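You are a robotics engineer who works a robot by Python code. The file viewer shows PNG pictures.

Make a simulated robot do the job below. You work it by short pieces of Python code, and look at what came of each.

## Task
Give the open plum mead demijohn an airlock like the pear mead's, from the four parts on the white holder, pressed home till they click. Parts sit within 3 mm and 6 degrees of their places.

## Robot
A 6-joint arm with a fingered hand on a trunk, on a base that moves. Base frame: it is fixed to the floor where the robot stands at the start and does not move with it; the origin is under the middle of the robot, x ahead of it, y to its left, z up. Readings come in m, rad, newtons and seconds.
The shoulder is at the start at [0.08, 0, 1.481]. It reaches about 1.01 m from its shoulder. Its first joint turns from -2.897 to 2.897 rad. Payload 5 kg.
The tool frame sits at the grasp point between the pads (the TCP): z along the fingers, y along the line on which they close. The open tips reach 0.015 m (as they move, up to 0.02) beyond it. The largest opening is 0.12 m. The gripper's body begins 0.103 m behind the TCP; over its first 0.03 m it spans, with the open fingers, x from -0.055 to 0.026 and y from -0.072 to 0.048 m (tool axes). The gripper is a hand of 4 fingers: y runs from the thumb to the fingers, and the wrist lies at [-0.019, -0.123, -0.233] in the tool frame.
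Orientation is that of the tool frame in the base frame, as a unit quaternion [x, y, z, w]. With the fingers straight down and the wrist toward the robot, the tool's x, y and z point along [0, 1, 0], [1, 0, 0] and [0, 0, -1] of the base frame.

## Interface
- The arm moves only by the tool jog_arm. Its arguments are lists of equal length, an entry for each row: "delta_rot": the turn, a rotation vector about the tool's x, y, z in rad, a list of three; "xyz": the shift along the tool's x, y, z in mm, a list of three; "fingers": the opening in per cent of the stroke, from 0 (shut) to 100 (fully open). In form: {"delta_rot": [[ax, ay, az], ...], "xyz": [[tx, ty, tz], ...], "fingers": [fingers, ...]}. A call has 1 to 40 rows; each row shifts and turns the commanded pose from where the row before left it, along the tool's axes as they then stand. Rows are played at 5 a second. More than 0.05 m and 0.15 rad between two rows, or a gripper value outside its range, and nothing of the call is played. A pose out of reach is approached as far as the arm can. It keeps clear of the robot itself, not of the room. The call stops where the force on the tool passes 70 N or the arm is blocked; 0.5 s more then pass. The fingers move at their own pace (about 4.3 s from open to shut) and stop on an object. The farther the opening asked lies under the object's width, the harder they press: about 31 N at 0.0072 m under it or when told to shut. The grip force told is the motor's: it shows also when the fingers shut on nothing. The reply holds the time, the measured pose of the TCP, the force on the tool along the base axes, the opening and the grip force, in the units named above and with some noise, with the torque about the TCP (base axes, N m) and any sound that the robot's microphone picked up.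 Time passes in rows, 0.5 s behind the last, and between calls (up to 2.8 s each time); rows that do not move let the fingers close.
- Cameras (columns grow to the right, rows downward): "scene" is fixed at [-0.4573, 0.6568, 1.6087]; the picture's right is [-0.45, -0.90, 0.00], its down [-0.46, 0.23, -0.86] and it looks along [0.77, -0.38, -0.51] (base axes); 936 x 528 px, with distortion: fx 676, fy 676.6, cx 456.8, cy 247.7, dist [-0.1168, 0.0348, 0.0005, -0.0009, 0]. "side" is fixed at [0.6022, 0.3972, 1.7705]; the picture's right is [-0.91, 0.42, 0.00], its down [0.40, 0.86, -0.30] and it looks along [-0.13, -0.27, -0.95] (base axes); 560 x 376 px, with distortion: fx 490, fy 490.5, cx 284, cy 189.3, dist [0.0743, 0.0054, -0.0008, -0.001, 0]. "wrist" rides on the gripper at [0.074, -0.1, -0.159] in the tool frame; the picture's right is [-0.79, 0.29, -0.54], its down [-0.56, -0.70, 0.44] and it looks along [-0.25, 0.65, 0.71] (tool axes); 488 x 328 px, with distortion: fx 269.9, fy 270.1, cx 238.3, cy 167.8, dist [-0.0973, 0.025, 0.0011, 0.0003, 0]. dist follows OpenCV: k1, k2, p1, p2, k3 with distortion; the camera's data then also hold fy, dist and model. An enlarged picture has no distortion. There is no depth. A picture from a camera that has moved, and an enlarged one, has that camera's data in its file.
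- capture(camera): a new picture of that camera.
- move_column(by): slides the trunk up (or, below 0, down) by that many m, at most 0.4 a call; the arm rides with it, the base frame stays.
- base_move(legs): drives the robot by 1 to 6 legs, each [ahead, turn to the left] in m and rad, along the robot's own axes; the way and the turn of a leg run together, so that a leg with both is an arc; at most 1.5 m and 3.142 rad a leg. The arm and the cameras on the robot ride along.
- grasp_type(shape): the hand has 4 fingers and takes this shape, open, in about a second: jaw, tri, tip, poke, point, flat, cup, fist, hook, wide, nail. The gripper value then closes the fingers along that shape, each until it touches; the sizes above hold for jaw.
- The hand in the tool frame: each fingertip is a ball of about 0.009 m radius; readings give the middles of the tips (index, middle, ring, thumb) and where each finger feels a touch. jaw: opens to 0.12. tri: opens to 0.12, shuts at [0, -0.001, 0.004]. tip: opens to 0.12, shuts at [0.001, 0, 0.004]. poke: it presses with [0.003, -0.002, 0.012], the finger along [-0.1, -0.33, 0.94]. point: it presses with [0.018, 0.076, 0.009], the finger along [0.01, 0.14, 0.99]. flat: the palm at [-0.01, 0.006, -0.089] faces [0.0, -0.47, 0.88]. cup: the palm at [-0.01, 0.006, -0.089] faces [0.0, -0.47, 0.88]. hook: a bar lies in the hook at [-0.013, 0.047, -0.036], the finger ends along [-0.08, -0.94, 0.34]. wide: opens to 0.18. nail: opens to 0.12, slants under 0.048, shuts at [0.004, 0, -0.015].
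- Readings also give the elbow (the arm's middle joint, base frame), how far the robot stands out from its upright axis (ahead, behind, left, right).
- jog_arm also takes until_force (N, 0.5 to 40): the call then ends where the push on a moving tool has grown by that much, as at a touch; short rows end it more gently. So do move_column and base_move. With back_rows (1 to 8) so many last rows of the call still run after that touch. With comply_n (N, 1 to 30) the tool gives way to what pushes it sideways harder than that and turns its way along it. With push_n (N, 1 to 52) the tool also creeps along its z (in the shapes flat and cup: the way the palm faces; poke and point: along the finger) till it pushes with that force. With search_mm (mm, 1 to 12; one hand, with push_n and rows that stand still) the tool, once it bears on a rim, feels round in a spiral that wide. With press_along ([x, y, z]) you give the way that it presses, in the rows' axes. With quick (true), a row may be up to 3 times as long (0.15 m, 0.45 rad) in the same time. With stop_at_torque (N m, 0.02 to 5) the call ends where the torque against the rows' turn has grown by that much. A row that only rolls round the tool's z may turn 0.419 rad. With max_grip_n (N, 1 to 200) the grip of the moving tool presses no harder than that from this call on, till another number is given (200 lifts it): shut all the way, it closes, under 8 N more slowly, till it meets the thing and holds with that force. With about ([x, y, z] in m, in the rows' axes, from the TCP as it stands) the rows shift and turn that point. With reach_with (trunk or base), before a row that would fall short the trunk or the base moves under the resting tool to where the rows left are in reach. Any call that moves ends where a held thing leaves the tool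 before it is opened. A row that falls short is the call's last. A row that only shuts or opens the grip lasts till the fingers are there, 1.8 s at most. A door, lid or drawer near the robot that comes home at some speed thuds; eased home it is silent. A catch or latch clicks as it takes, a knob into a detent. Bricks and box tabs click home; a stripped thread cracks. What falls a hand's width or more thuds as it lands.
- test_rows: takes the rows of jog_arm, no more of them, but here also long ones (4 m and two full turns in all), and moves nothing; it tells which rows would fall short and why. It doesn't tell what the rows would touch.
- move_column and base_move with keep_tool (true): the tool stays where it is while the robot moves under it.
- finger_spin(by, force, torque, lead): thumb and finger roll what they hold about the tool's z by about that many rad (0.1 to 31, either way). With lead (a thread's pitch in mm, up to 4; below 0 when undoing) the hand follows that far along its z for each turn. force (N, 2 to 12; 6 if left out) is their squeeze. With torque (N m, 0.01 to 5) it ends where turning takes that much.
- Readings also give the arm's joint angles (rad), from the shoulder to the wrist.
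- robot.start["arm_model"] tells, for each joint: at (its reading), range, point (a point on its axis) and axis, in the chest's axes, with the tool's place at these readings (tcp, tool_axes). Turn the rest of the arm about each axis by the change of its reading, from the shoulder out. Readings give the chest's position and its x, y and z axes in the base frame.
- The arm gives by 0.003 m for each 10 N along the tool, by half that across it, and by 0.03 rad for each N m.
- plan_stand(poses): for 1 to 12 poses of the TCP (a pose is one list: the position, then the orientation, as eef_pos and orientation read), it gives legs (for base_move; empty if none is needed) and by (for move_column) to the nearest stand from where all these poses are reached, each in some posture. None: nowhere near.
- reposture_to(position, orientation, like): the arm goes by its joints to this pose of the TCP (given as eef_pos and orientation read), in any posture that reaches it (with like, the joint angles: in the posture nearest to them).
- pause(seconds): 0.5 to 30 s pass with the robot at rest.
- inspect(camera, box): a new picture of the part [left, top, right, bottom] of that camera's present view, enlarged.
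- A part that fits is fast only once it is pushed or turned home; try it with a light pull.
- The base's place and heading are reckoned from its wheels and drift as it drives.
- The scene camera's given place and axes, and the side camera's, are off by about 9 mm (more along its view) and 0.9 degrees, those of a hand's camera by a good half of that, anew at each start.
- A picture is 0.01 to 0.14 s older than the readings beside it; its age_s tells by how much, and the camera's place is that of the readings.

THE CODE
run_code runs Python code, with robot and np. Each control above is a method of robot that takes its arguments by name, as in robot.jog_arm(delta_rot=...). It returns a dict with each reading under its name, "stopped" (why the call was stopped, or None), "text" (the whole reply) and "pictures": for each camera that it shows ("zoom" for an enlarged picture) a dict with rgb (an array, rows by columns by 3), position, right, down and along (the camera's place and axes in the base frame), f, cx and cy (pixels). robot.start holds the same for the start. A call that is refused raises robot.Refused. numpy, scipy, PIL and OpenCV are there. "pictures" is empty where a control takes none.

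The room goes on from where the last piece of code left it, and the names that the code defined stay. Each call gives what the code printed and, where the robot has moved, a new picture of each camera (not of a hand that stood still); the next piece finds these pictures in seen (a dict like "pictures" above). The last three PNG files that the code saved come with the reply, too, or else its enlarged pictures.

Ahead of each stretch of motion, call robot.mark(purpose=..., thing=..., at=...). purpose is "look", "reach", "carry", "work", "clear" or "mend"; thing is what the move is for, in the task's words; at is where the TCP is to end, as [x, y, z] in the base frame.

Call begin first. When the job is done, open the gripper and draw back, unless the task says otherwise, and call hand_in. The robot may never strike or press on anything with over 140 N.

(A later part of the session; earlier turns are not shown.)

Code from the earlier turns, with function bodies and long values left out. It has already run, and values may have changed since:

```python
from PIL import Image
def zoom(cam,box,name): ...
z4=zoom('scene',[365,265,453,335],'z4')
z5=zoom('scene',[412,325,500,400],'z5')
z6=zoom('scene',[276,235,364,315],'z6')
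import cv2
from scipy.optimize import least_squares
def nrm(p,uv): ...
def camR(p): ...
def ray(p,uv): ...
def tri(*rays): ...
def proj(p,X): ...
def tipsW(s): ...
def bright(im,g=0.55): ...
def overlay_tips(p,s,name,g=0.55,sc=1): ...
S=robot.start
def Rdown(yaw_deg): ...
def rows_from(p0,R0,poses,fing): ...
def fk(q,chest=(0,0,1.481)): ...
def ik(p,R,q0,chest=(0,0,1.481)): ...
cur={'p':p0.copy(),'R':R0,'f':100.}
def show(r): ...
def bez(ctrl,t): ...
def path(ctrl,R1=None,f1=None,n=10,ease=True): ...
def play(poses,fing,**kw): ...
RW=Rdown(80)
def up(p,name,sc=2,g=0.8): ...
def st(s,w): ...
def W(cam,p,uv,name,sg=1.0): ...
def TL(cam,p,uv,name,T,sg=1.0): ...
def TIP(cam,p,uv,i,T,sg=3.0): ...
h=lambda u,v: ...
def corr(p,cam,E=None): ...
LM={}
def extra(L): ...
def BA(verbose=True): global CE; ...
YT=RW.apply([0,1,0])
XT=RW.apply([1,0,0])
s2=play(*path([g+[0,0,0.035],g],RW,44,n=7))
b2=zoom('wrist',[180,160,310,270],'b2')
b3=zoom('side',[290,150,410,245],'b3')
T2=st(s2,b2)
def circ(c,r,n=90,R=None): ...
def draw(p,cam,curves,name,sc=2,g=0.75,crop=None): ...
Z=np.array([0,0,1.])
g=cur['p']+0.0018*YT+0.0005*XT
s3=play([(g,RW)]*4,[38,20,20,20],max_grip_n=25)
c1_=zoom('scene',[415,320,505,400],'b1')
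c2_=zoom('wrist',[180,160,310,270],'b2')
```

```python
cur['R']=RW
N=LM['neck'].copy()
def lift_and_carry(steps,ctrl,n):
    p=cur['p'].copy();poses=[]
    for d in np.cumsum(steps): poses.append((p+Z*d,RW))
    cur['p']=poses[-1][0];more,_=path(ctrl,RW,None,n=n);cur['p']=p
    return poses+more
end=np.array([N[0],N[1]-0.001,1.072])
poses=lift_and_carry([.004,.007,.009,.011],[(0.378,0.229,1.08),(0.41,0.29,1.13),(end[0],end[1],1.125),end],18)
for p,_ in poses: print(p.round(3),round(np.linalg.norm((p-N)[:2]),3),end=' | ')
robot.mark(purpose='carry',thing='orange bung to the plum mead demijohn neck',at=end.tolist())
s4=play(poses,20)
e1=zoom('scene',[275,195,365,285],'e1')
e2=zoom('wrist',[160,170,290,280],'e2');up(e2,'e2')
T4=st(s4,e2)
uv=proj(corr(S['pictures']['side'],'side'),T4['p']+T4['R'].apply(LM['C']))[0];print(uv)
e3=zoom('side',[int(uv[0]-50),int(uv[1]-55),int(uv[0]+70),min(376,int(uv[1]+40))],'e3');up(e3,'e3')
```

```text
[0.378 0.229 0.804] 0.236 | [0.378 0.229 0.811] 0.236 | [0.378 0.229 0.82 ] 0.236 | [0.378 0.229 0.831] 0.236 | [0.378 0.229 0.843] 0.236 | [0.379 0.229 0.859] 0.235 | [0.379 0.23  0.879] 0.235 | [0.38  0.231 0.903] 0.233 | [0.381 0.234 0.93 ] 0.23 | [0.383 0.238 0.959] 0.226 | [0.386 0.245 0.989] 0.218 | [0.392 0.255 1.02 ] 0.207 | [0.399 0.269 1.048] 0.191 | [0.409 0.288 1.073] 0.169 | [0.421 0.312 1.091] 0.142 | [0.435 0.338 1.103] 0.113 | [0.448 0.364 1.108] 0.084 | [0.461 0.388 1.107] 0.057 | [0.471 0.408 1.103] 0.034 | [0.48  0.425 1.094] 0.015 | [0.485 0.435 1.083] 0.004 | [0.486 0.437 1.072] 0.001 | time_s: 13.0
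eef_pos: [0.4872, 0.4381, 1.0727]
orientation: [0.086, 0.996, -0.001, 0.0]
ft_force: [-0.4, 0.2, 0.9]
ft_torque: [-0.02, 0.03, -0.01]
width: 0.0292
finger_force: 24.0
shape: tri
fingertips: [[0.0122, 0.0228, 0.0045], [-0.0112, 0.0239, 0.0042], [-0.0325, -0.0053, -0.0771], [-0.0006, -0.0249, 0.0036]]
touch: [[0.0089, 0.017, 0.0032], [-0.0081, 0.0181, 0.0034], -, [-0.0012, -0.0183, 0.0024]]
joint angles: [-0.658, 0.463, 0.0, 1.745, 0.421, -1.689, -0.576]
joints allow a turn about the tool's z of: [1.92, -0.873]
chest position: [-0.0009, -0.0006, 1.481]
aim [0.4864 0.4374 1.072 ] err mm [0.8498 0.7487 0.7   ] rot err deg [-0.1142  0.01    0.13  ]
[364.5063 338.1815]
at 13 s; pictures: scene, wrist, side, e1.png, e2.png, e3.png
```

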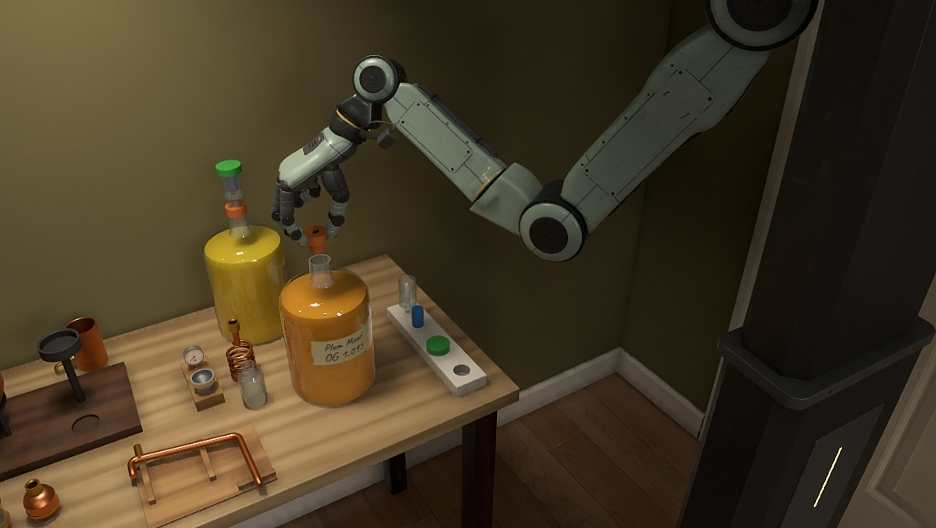

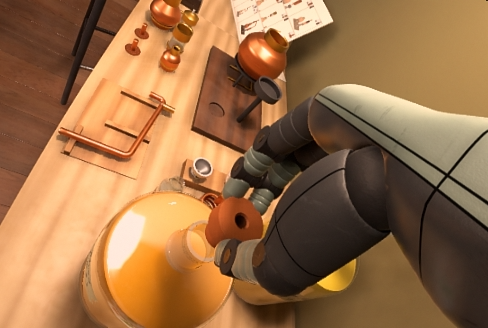

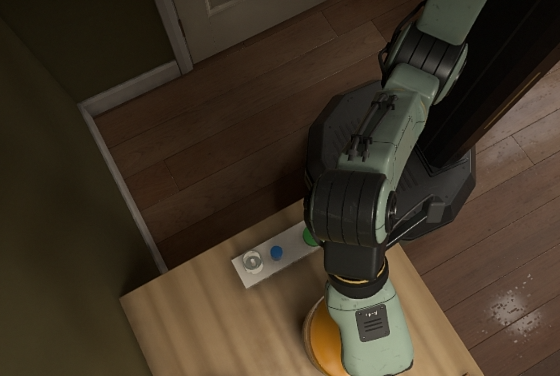

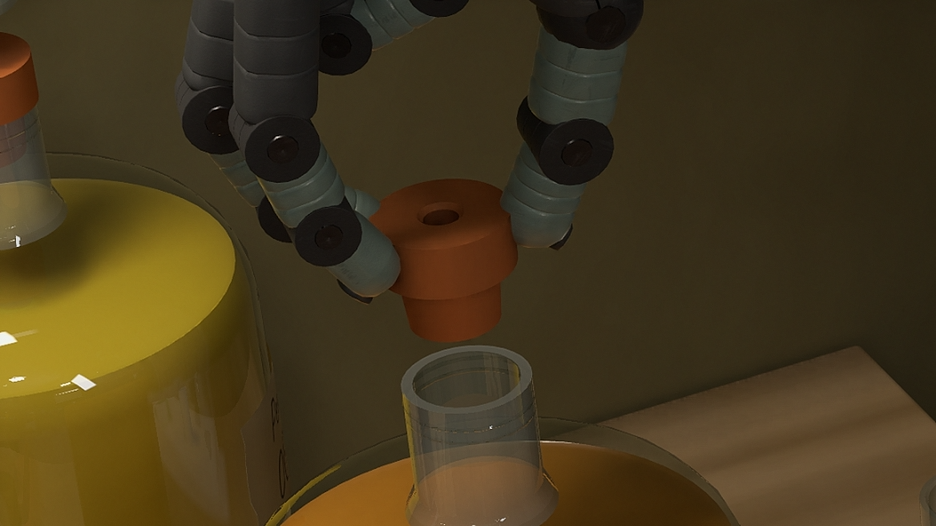

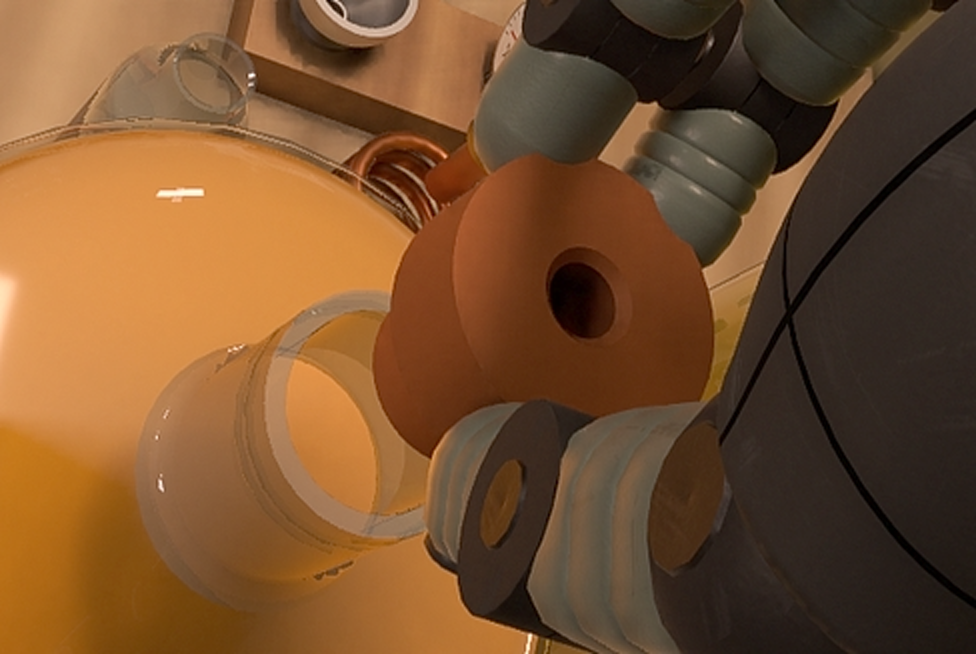

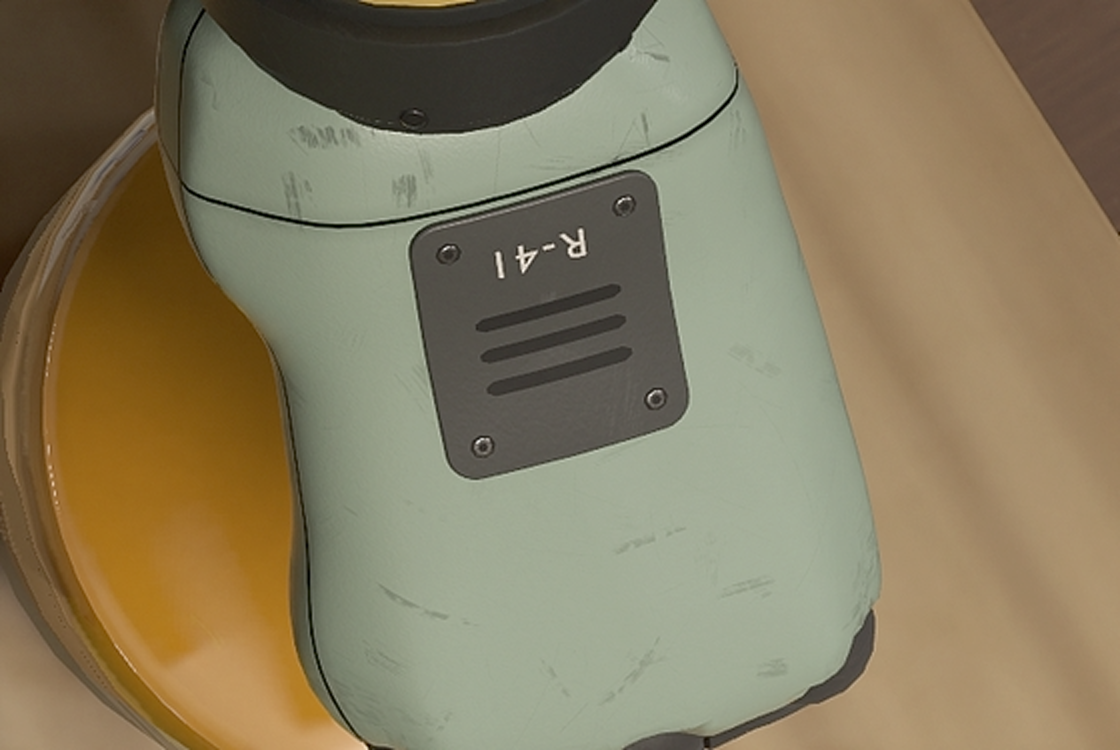

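```python
def backz(p,cam,uv,z):
    o,d=ray(corr(p,cam),uv);return o+d*(z-o[2])/d[2]
def fitcirc(p,cam,sets,z):
    P=[np.array([backz(p,cam,u,z) for u in s_]) for s_,_ in sets]
    f=lambda c:np.concatenate([np.linalg.norm(A[:,:2]-c,axis=1)-r for A,(_,r) in zip(P,sets)])
    s=least_squares(f,np.vstack(P)[:,:2].mean(0));c=np.r_[s.x,z]
    return c,proj(corr(p,cam),c)[0],(s.fun*1000).round(1)
c,uv,res=fitcirc(e2,'wrist',[([h(*u) for u in [(370,290),(310,307),(276,350),(265,400),(275,455),(310,505),(360,535),(400,537)]],.0184),([h(*u) for u in [(365,310),(320,325),(292,365),(286,405),(300,460),(340,502),(385,516)]],.015)],N[2])
print(c,uv,res)
W('wrist',e2,uv,'neck',2)
for n_,u in zip('ABCD',[(448,254),(625,205),(483,447),(656,398)]): TL('side',e3,h(*u),n_,T4,1.5)
T3=st(s3,c2_)
TL('wrist',e2,h(589,296),'hb',T4,1.5);TL('scene',e1,(440,214),'hb',T4,1.5)
TL('wrist',c2_,h(468,356),'hb',T3,1.5);TL('scene',c1_,(473,282),'hb',T3,1.5)
BA()
N=LM['neck'].copy();B=T4['p']+T4['R'].apply(LM['hb']);print('bung top',B,'offset',(N-B)*1000)
cv_=[circ(B,.0194,40),circ(B-.016*Z,.0194,40),circ(B-.034*Z,.0125,30),circ(N,.0184,40),circ(N,.015,40)]
draw(e1,'scene',cv_,'d1',sc=3,crop=[330,150,600,440]);draw(e2,'wrist',cv_,'d2')
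```

```text
[0.4879 0.4372 1.0198] [189.8556 204.3843] [-0.2 -0.1 -0.2 -0.1 -0.1 -0.3 -0.1 -0.1  0.1  0.3  0.2  0.1  0.2  0.1  0.2]
A [-0.0287 -0.0253 -0.1559] [0.5 0.4 0.7]
B [-0.0046 -0.0253 -0.156 ] [0.5 0.4 0.7]
C [-0.0287 -0.0005 -0.138 ] [0.5 0.4 0.7]
D [-0.0046 -0.0005 -0.138 ] [0.5 0.4 0.7]
b1 [0.3461 0.194  0.7617] [0.6 0.5 0.8]
b2 [0.3411 0.2568 0.7613] [0.6 0.5 0.9]
bell [0.538  0.245  0.8248] [0.7 0.5 0.7]
body [0.5876 0.2455 0.8625] [0.6 0.4 0.7]
bung [0.3781 0.2283 0.8009] [0.6 0.4 0.7]
c1 [0.3461 0.194  0.7848] [0.5 0.4 0.6]
c2 [0.3411 0.2569 0.7849] [0.6 0.5 0.7]
c3 [0.6191 0.2801 0.7849] [0.8 0.5 0.7]
c4 [0.6248 0.2166 0.7848] [0.7 0.5 0.7]
cap [0.453  0.2405 0.7992] [0.7 0.5 0.8]
hb [-0.0012  0.001  -0.0002] [0.7 0.5 0.7]
neck [0.4866 0.4382 1.0198] [0.7 0.5 0.7]
tube [0.5876 0.2455 0.8539] [0.6 0.4 0.6]
cam mm [[1.7, -0.2, -2.0], [3.1, 2.5, 4.8], [-4.2, 1.5, 1.3]] deg [[0.0, 0.03, 0.04], [-0.32, 0.29, -0.38], [-0.18, 0.98, 0.19]] cost 22.66947358456822
res wrist hb [3.1351 0.7762]
bung top [0.4886 0.4388 1.0729] offset [ -1.955   -0.6844 -53.1029]
at 13 s; pictures: d1.png, d2.png
```

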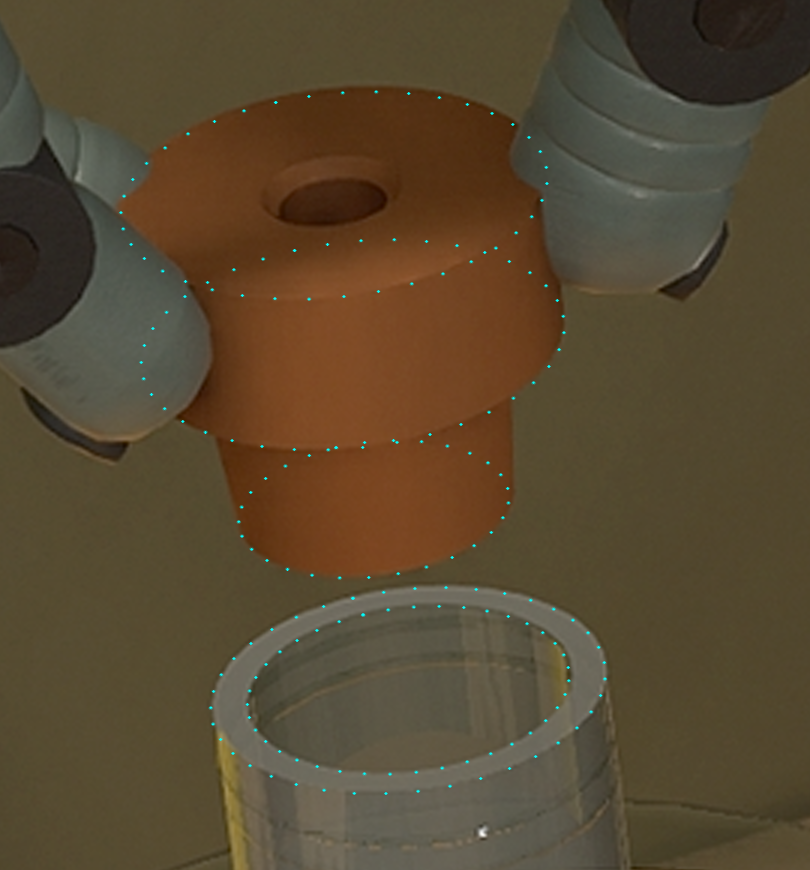

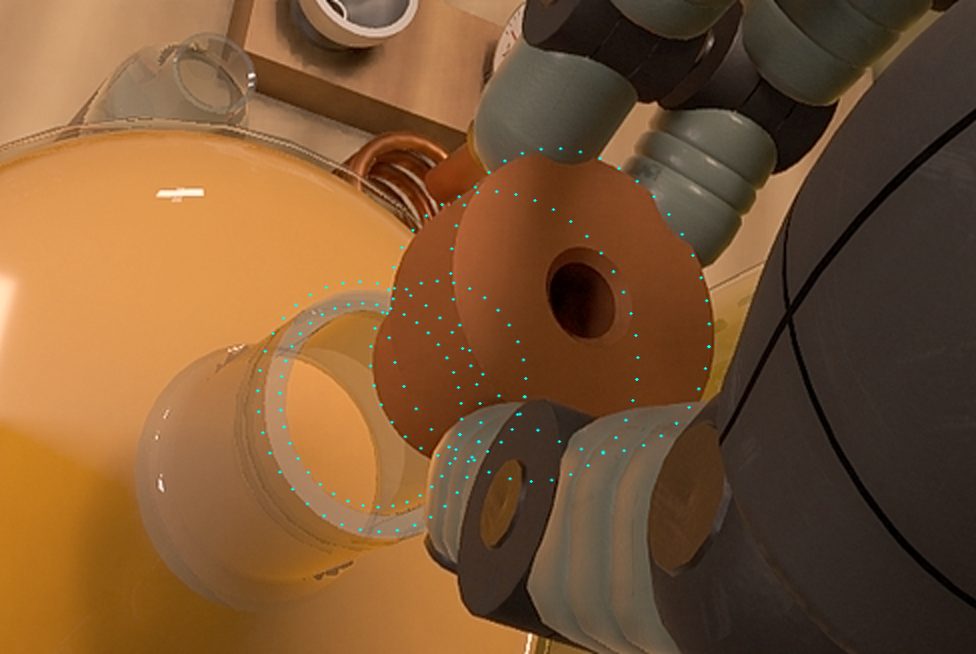

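```python
cur['R']=RW
p=cur['p'].copy();tgt=p+[-0.0012,-0.0008,0]
poses=[(np.r_[(p+(tgt-p)*min(1,(i+1)/3))[:2],p[2]-0.004*(i+1)],RW) for i in range(6)]
poses+=[(np.r_[tgt[:2],poses[-1][0][2]-0.002*(i+1)],RW) for i in range(8)]
robot.mark(purpose='carry',thing='orange bung into the plum mead demijohn neck',at=[tgt[0],tgt[1],1.036])
s5=play(poses,20,until_force=6)
e1=zoom('scene',[275,205,365,295],'e1')
```

```text
time_s: 16.8
eef_pos: [0.4861, 0.4382, 1.0358]
orientation: [0.086, 0.996, 0.001, 0.001]
ft_force: [1.1, 0.3, 0.8]
ft_torque: [0.03, 0.01, 0.0]
width: 0.0295
finger_force: 24.3
shape: tri
fingertips: [[0.0112, 0.0231, 0.0048], [-0.0102, 0.0226, 0.0044], [-0.0325, -0.0053, -0.0771], [0.0003, -0.0246, 0.003]]
touch: [[0.0085, 0.017, 0.0039], [-0.0082, 0.0183, 0.0042], -, [0.0002, -0.0185, 0.0033]]
joint angles: [-0.658, 0.417, 0.0, 1.702, 0.419, -1.606, -0.613]
joints allow a turn about the tool's z of: [2.094, -1.047]
chest position: [-0.0012, -0.0009, 1.4809]
stopped in row 14: the force on the tool changed by as much as was asked; the commanded pose now lies on the row's line, as far along as the tool got
aim [0.486  0.4373 1.0327] err mm [0.1 0.9 3.1] rot err deg [ 0.1042 -0.1242  0.13  ]
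at 17 s; pictures: scene, wrist, side, e1.png
```

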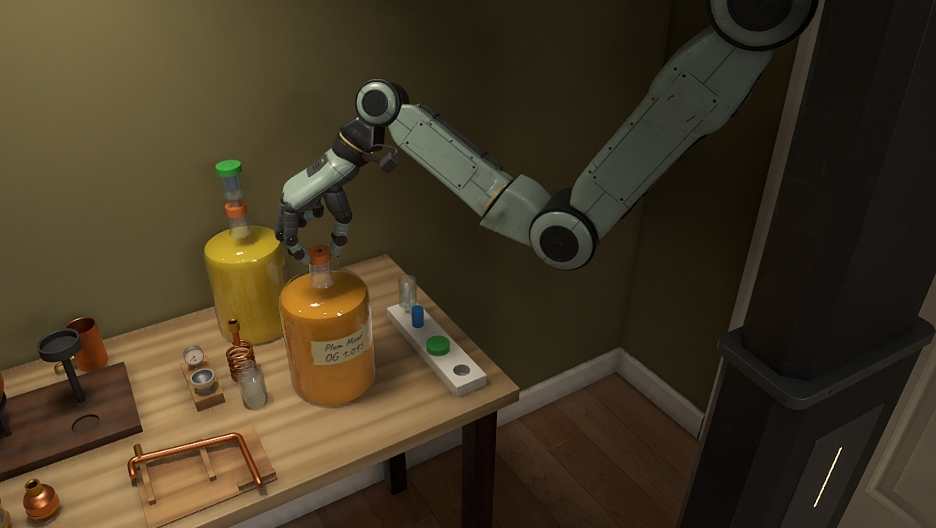

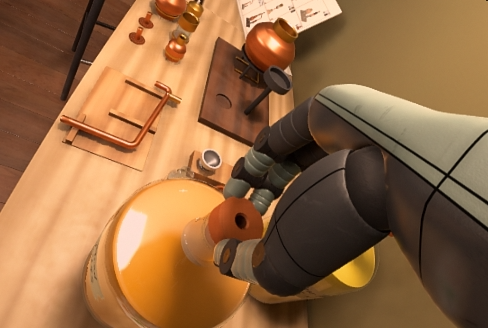

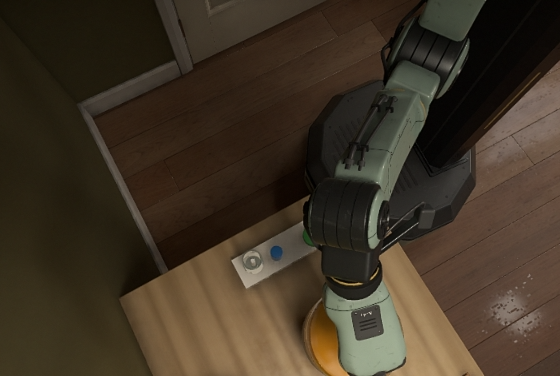

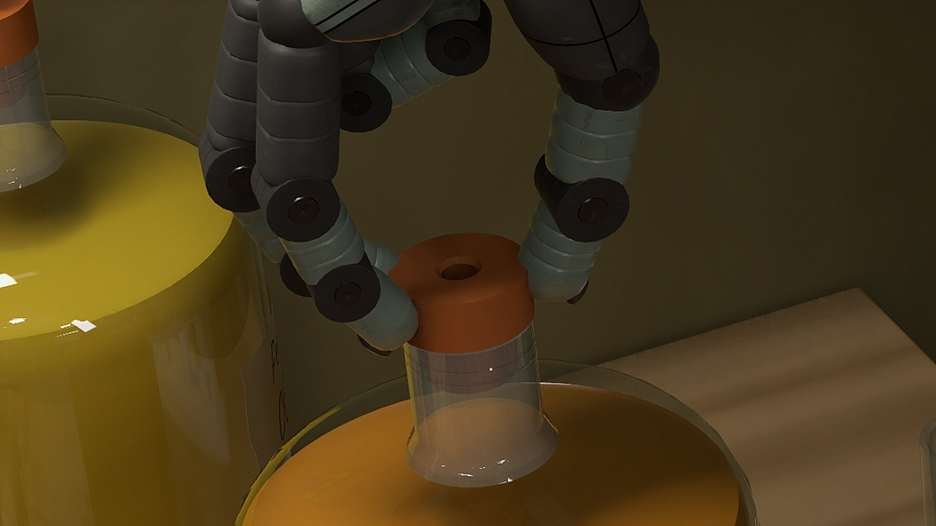

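```python
cur['R']=RW
robot.mark(purpose='work',thing='press the orange bung home in the neck',at=(cur['p']-0.001*Z).tolist())
s6=play([(cur['p'].copy(),RW)]*5,20,push_n=20)
e1=zoom('scene',[275,205,365,295],'e1')
```

```text
time_s: 18.1
eef_pos: [0.4858, 0.4378, 1.0324]
orientation: [0.087, 0.996, 0.005, 0.002]
ft_force: [-0.5, -1.7, 19.6]
mean force: [-1.23, -1.24, 13.79]
ft_torque: [-0.01, -0.01, -0.03]
width: 0.0299
finger_force: 25.6
shape: tri
fingertips: [[0.0111, 0.0216, 0.0035], [-0.0102, 0.0226, 0.0044], [-0.0325, -0.0053, -0.0771], [0.0003, -0.0246, 0.003]]
touch: [[0.008, 0.0166, 0.0043], [-0.0076, 0.0181, 0.0037], -, [0.0007, -0.0178, 0.0028]]
joint angles: [-0.658, 0.412, 0.0, 1.695, 0.421, -1.587, -0.62]
joints allow a turn about the tool's z of: [2.094, -1.222]
chest position: [-0.0021, -0.0016, 1.4808]
heard: snap
aim [0.4861 0.4382 1.0358] err mm [-0.3 -0.4 -3.4] rot err deg [ 0.5509 -0.2783  0.0158]
at 18 s; pictures: scene, wrist, side, e1.png
```

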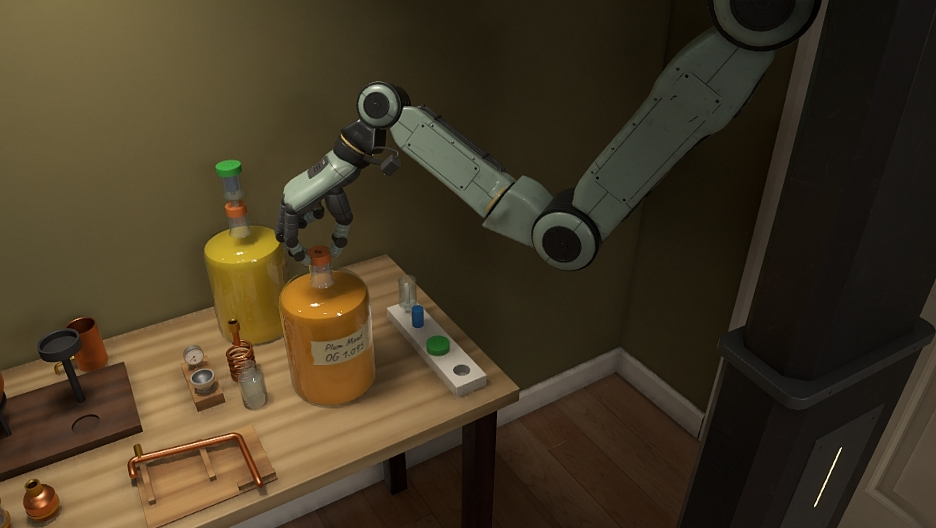

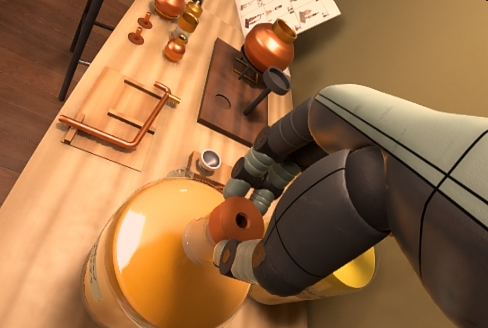

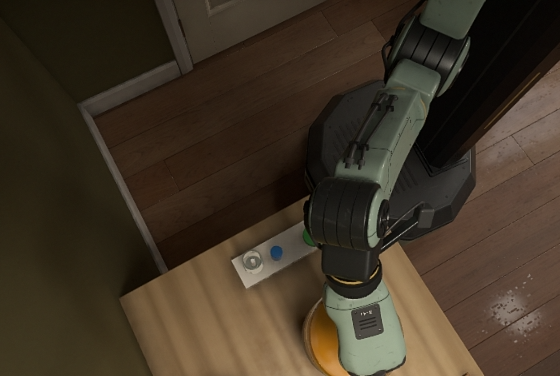

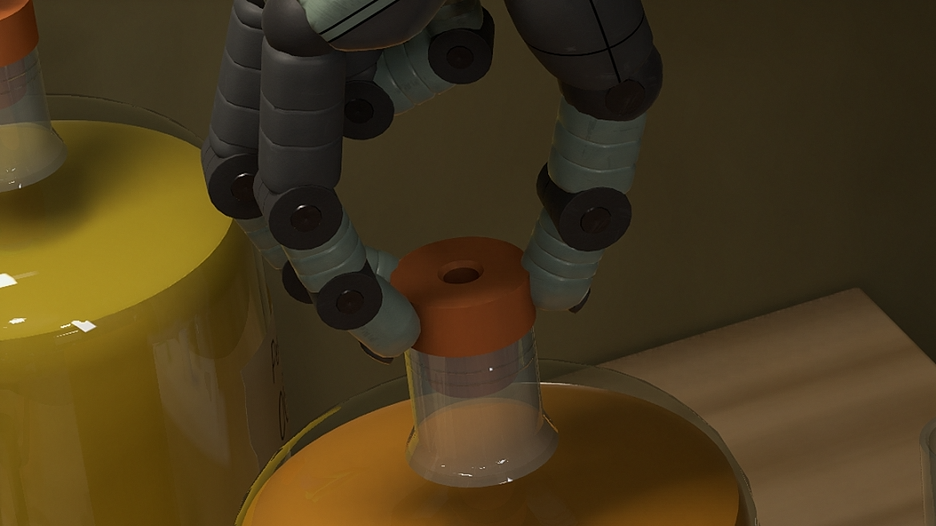

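```python
cur['R']=RW
robot.mark(purpose='work',thing='light pull on the orange bung to check that it holds',at=(cur['p']+0.002*Z).tolist())
p=cur['p'].copy()
s7=play([(p+Z*d,RW) for d in (.003,.0055,.007,.008,.008,.008,.008)],20)
```

```text
time_s: 19.7
eef_pos: [0.4862, 0.4373, 1.0341]
orientation: [0.087, 0.996, 0.003, 0.0]
ft_force: [-1.4, -0.5, 7.0]
mean force: [-1.61, -0.07, 7.57]
ft_torque: [0.03, 0.03, 0.04]
width: 0.0295
finger_force: 22.9
shape: tri
fingertips: [[0.0111, 0.0216, 0.0035], [-0.012, 0.0225, 0.0043], [-0.0325, -0.0053, -0.0771], [0.0003, -0.0246, 0.003]]
touch: [[0.0079, 0.0168, 0.0035], [-0.0082, 0.0184, 0.0037], -, [-0.0003, -0.0186, 0.0031]]
joint angles: [-0.658, 0.414, 0.0, 1.696, 0.421, -1.597, -0.616]
joints allow a turn about the tool's z of: [2.094, -1.222]
chest position: [-0.0017, -0.0012, 1.4807]
aim [0.4858 0.4378 1.0404] err mm [ 0.4 -0.5 -6.3] rot err deg [ 0.3425 -0.03    0.0158]
at 20 s; pictures: scene, wrist, side
```

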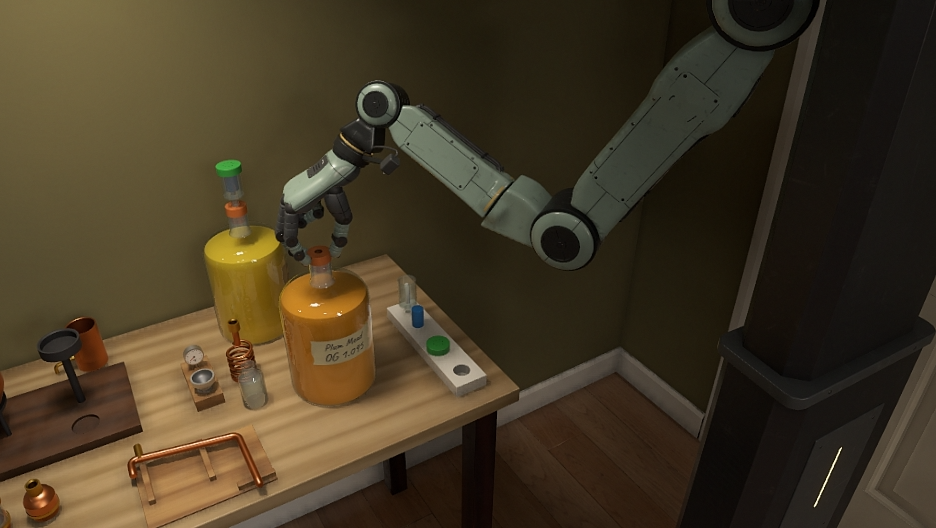

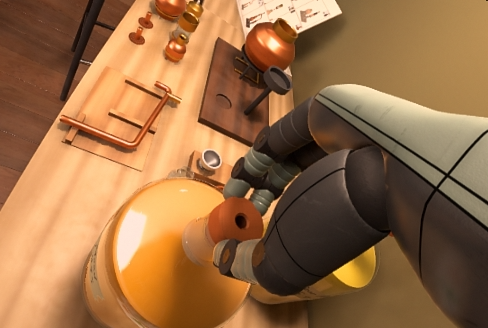

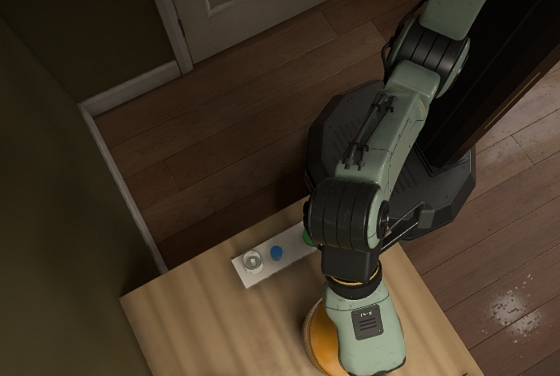

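```python
cur['R']=RW
p=cur['p'].copy()
s7=play([(p+Z*d,RW) for d in (.002,.004,.0055,.0055,.0055,.0055)],20)
e1=zoom('scene',[275,205,365,295],'e1')
```

```text
time_s: 21.0
eef_pos: [0.485, 0.4368, 1.0342]
orientation: [0.086, 0.996, 0.001, -0.001]
ft_force: [-2.8, 1.1, -1.2]
mean force: [-2.25, 1.37, -1.71]
ft_torque: [0.03, 0.02, -0.02]
width: 0.0293
finger_force: 23.2
shape: tri
fingertips: [[0.0127, 0.0227, 0.004], [-0.012, 0.0225, 0.0043], [-0.0325, -0.0053, -0.0771], [0.0003, -0.0246, 0.003]]
touch: [[0.0075, 0.0168, 0.0041], [-0.0092, 0.0181, 0.0035], -, [-0.0004, -0.0182, 0.0036]]
joint angles: [-0.656, 0.415, 0.0, 1.7, 0.421, -1.604, -0.614]
joints allow a turn about the tool's z of: [2.094, -1.047]
chest position: [-0.0008, 0.0003, 1.4814]
aim [0.4862 0.4373 1.0396] err mm [-1.2 -0.5 -5.4] rot err deg [0.1242 0.1042 0.13  ]
at 21 s; pictures: scene, wrist, side, e1.png
```

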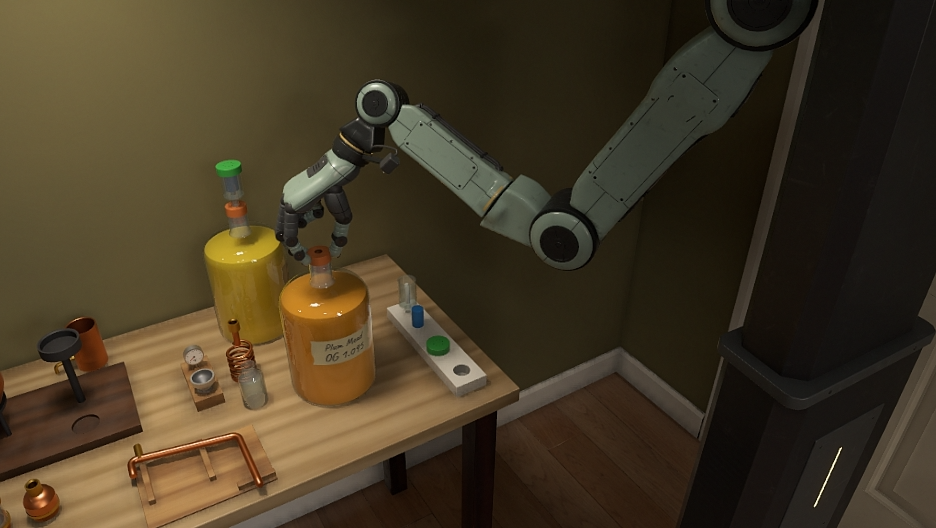

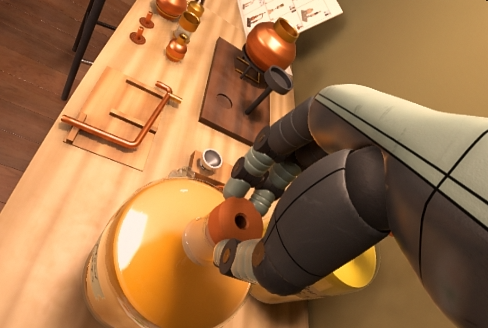

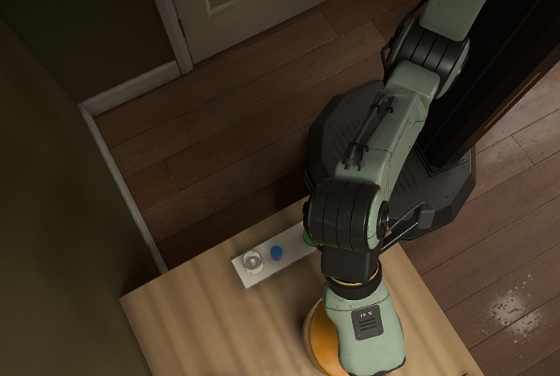

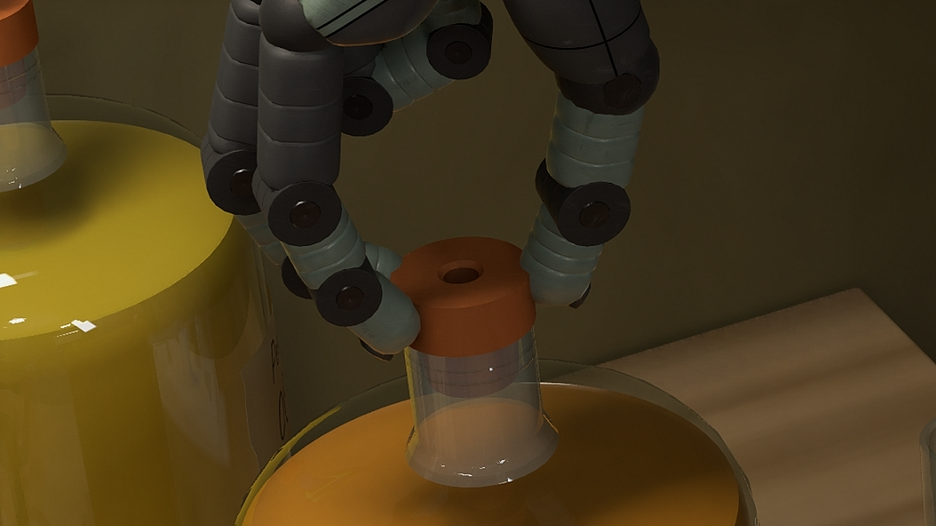

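```python
cur['R']=RW
p=cur['p'].copy()
robot.mark(purpose='clear',thing='orange bung',at=(p+0.012*Z).tolist())
r=play([(p,RW)]*4+[(p+0.004*Z,RW),(p+0.012*Z,RW)],[28,34,40,45,48,50])
cur['R']=RW
g=LM['body']-0.0003*YT+0.0005*XT;end=np.r_[g[:2],0.895]
poses,f=path([(p[0],p[1],1.12),(end[0]-0.01,end[1]+0.02,1.12),(end[0],end[1],1.02),end],RW,50,n=15)
for q,_ in poses: print(q.round(3),round(np.linalg.norm((q-N)[:2]),3),end=' | ')
robot.mark(purpose='reach',thing='clear airlock body on the white holder',at=end.tolist())
s8=play(poses,f)
f1=zoom('scene',[280,220,360,308],'f1')
f2=zoom('wrist',[140,190,270,300],'f2');up(f2,'f2')
f3=zoom('side',[314,303,404,365],'f3');up(f3,'f3')
T8=st(s8,f2)
```

```text
time_s: 23.8
eef_pos: [0.4856, 0.4358, 1.0468]
orientation: [0.087, 0.996, 0.001, 0.0]
ft_force: [0.4, 0.1, -0.5]
ft_torque: [0.0, 0.02, 0.0]
width: 0.0586
finger_force: 0.1
shape: tri
fingertips: [[0.0111, 0.0389, 0.0054], [-0.0123, 0.0399, 0.0042], [-0.0327, -0.0083, -0.0661], [-0.001, -0.0398, 0.003]]
joint angles: [-0.658, 0.429, 0.0, 1.719, 0.419, -1.634, -0.6]
joints allow a turn about the tool's z of: [1.92, -1.047]
chest position: [-0.0005, -0.0001, 1.4814]
aim [0.485  0.4368 1.0462] err mm [ 0.6 -1.   0.6] rot err deg [ 0.1142 -0.01    0.0158]
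[0.486 0.434 1.058] 0.004 | [0.491 0.426 1.073] 0.013 | [0.5   0.41  1.085] 0.031 | [0.511 0.388 1.092] 0.056 | [0.525 0.362 1.093] 0.085 | [0.539 0.335 1.087] 0.116 | [0.553 0.309 1.074] 0.145 | [0.566 0.286 1.054] 0.171 | [0.575 0.269 1.028] 0.191 | [0.581 0.257 1.   ] 0.204 | [0.584 0.251 0.972] 0.212 | [0.586 0.247 0.946] 0.215 | [0.587 0.246 0.924] 0.217 | [0.587 0.245 0.907] 0.217 | [0.587 0.245 0.895] 0.217 | time_s: 27.2
eef_pos: [0.5885, 0.2461, 0.8967]
orientation: [0.087, 0.996, 0.001, -0.001]
ft_force: [0.2, 0.4, -0.4]
ft_torque: [-0.01, -0.03, 0.01]
width: 0.0586
finger_force: 0.0
shape: tri
fingertips: [[0.0111, 0.0389, 0.0054], [-0.0123, 0.0399, 0.0042], [-0.0327, -0.0083, -0.0661], [-0.001, -0.0398, 0.003]]
joint angles: [-0.237, 0.358, 0.0, 1.375, 0.59, -1.463, -1.143]
joints allow a turn about the tool's z of: [3.491, -1.222]
chest position: [-0.0005, -0.0002, 1.4815]
aim [0.5871 0.2452 0.895 ] err mm [1.4071 0.8517 1.7   ] rot err deg [0.1242 0.1042 0.0158]
at 27 s; pictures: scene, wrist, side, f1.png, f2.png, f3.png
```

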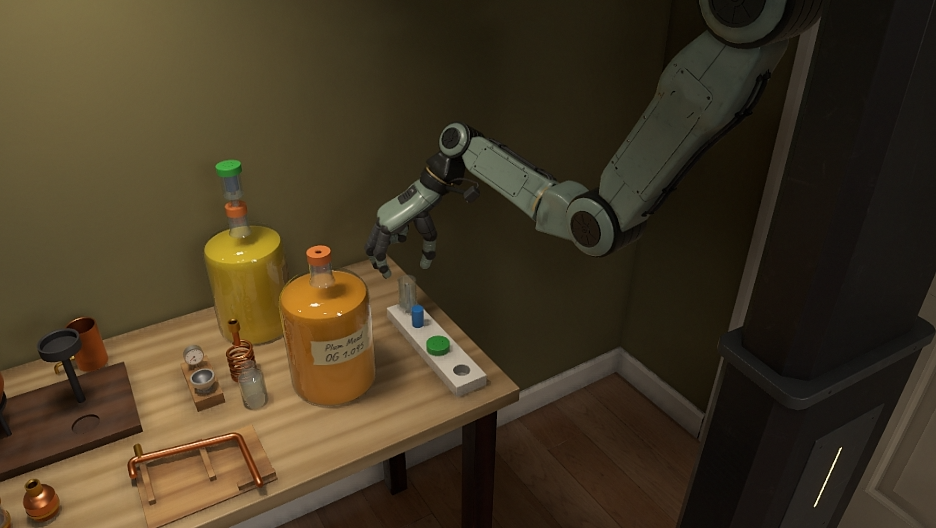

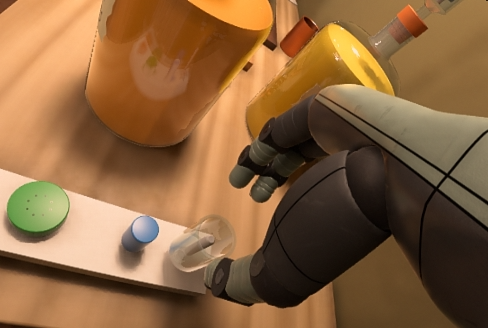

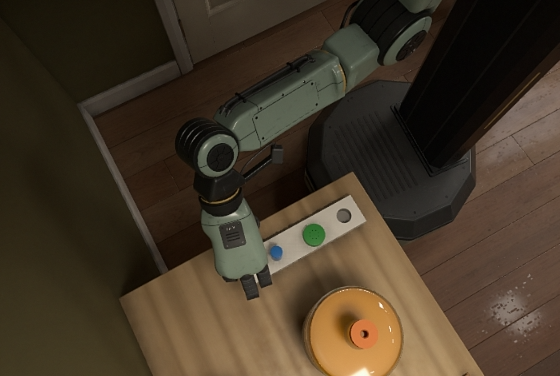

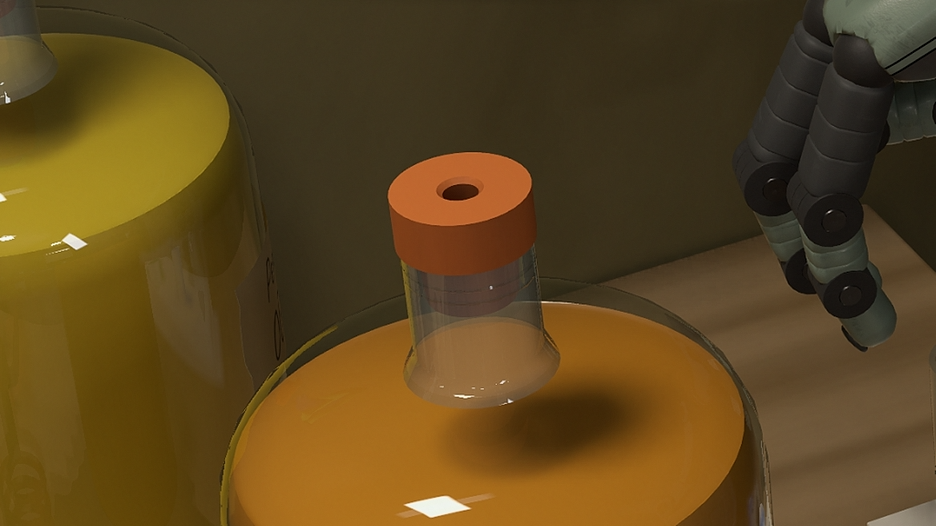

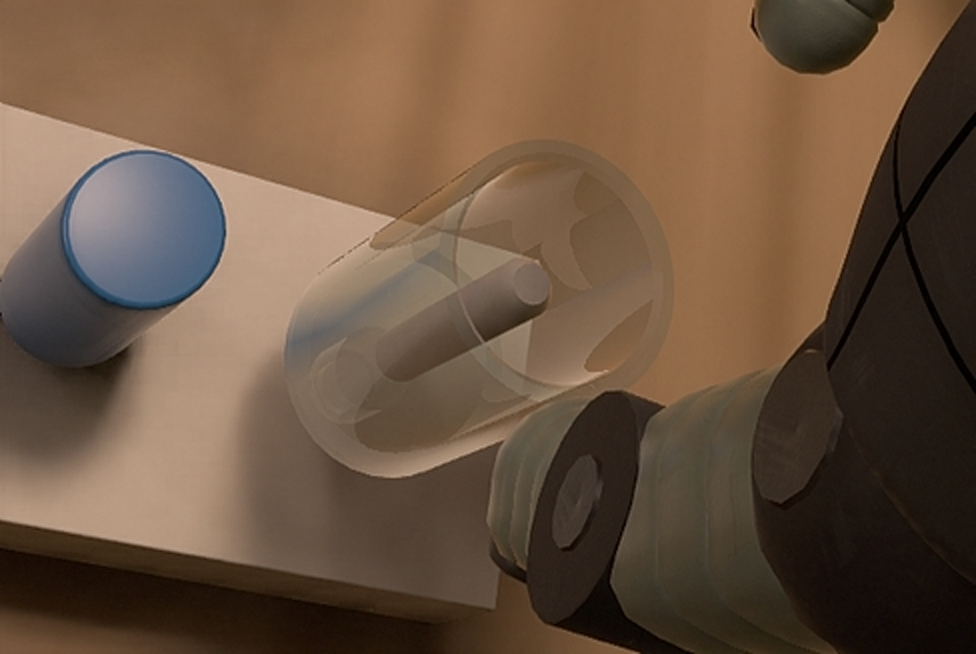

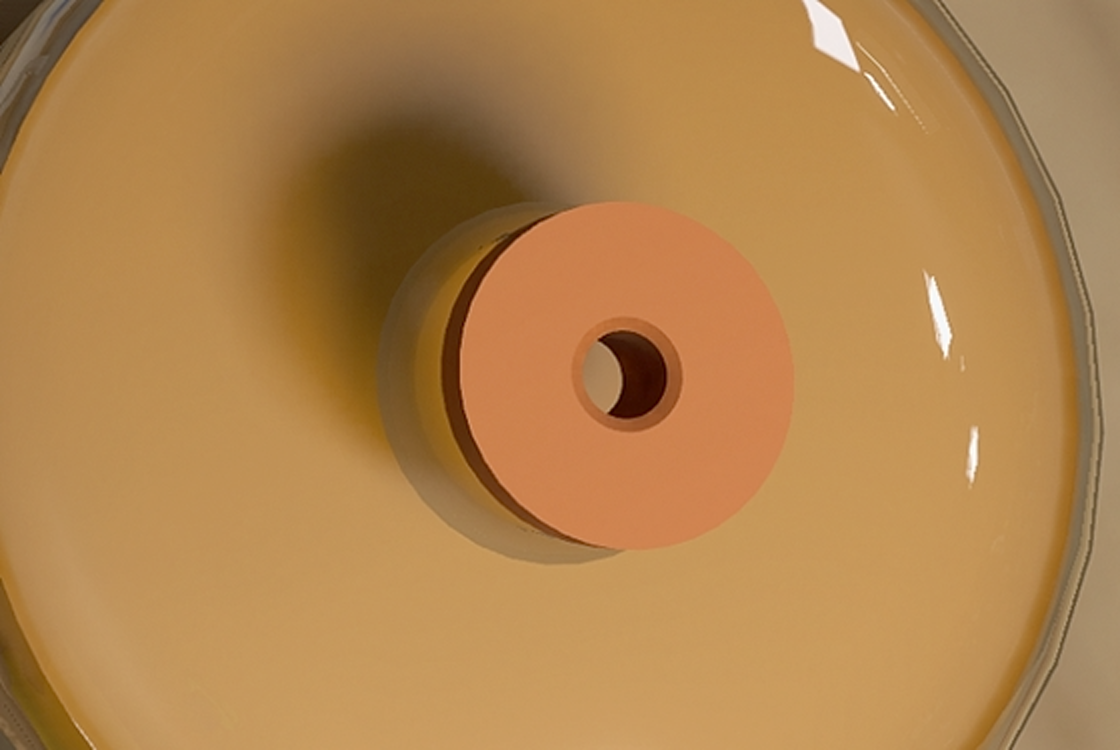

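```python
W('scene',f1,(460.3,188.5),'hole');W('side',f3,h(627,375),'hole')
W('wrist',f2,h(532,284),'tube',2);W('wrist',f2,h(495,609),'c4',2);W('wrist',f2,h(146,227),'bell',2.5)
BA()
print('body in tool',T8['R'].inv().apply(LM['body']-T8['p']))
print('wrist only: tube',backz(f2,'wrist',h(532,284),LM['tube'][2]),'bell',backz(f2,'wrist',h(146,227),LM['bell'][2]))
```

```text
A [-0.0288 -0.0253 -0.1559] [0.5 0.4 0.7]
B [-0.0046 -0.0253 -0.1559] [0.5 0.4 0.7]
C [-0.0288 -0.0004 -0.138 ] [0.5 0.4 0.7]
D [-0.0046 -0.0004 -0.1379] [0.5 0.4 0.7]
b1 [0.346  0.1941 0.7615] [0.6 0.4 0.8]
b2 [0.3411 0.257  0.7611] [0.6 0.5 0.8]
bell [0.5382 0.2452 0.8246] [0.6 0.5 0.7]
body [0.5878 0.2456 0.8623] [0.6 0.4 0.6]
bung [0.3781 0.2284 0.8007] [0.6 0.4 0.7]
c1 [0.3461 0.1941 0.7846] [0.5 0.4 0.6]
c2 [0.3411 0.2571 0.7847] [0.6 0.4 0.6]
c3 [0.6193 0.2802 0.7847] [0.7 0.5 0.6]
c4 [0.6251 0.2167 0.7846] [0.7 0.5 0.6]
cap [0.4531 0.2406 0.799 ] [0.7 0.5 0.8]
hb [-0.0012  0.0011 -0.0001] [0.6 0.5 0.7]
hole [0.4865 0.4382 1.0361] [0.6 0.4 0.7]
neck [0.4867 0.4383 1.0198] [0.6 0.4 0.7]
tube [0.5878 0.2456 0.8537] [0.6 0.4 0.6]
cam mm [[1.7, -0.1, -2.7], [3.0, 2.3, 4.5], [-4.2, 1.4, 1.2]] deg [[0.0, 0.03, 0.04], [-0.34, 0.29, -0.38], [-0.19, 0.98, 0.2]] cost 24.589292511653227
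res wrist hb [3.3464 0.6484]
body in tool [ 0.0005 -0.0007  0.0344]
wrist only: tube [0.5883 0.2457 0.8537] bell [0.5387 0.2453 0.8246]
at 27 s; pictures: none, as the robot has not moved
```

```python
cur['R']=RW
g=np.array([0.5873,0.2452,0.842])
robot.mark(purpose='reach',thing='clear airlock body on the white holder',at=g.tolist())
poses,f=path([g+0.03*Z,g],RW,45,n=7)
s9=play(poses+[(g,RW)]*4,f+[40,20,20,20],max_grip_n=25)
g1=zoom('scene',[365,245,455,335],'g1')
g2=zoom('wrist',[165,165,295,275],'g2');up(g2,'g2')
T9=st(s9,g2)
```

```text
time_s: 31.4
eef_pos: [0.5862, 0.2456, 0.8404]
orientation: [0.087, 0.996, 0.0, 0.0]
ft_force: [0.6, -0.3, -0.2]
mean force: [-0.03, -0.14, 0.07]
ft_torque: [0.02, 0.01, -0.03]
width: 0.0271
finger_force: 16.9
shape: tri
fingertips: [[0.0113, 0.0222, 0.0045], [-0.0111, 0.023, 0.0053], [-0.033, -0.0071, -0.0767], [-0.0003, -0.0235, 0.0031]]
touch: [[0.0085, 0.0163, 0.0049], [-0.0078, 0.0183, 0.0053], -, [0.0002, -0.0172, 0.0035]]
joint angles: [-0.234, 0.358, 0.0, 1.211, 0.606, -1.328, -1.237]
joints allow a turn about the tool's z of: [3.142, -0.873]
chest position: [-0.0005, -0.0002, 1.4814]
aim [0.5873 0.2452 0.842 ] err mm [-1.1  0.4 -1.6] rot err deg [0.     0.     0.0158]
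at 31 s; pictures: scene, wrist, side, g1.png, g2.png
```

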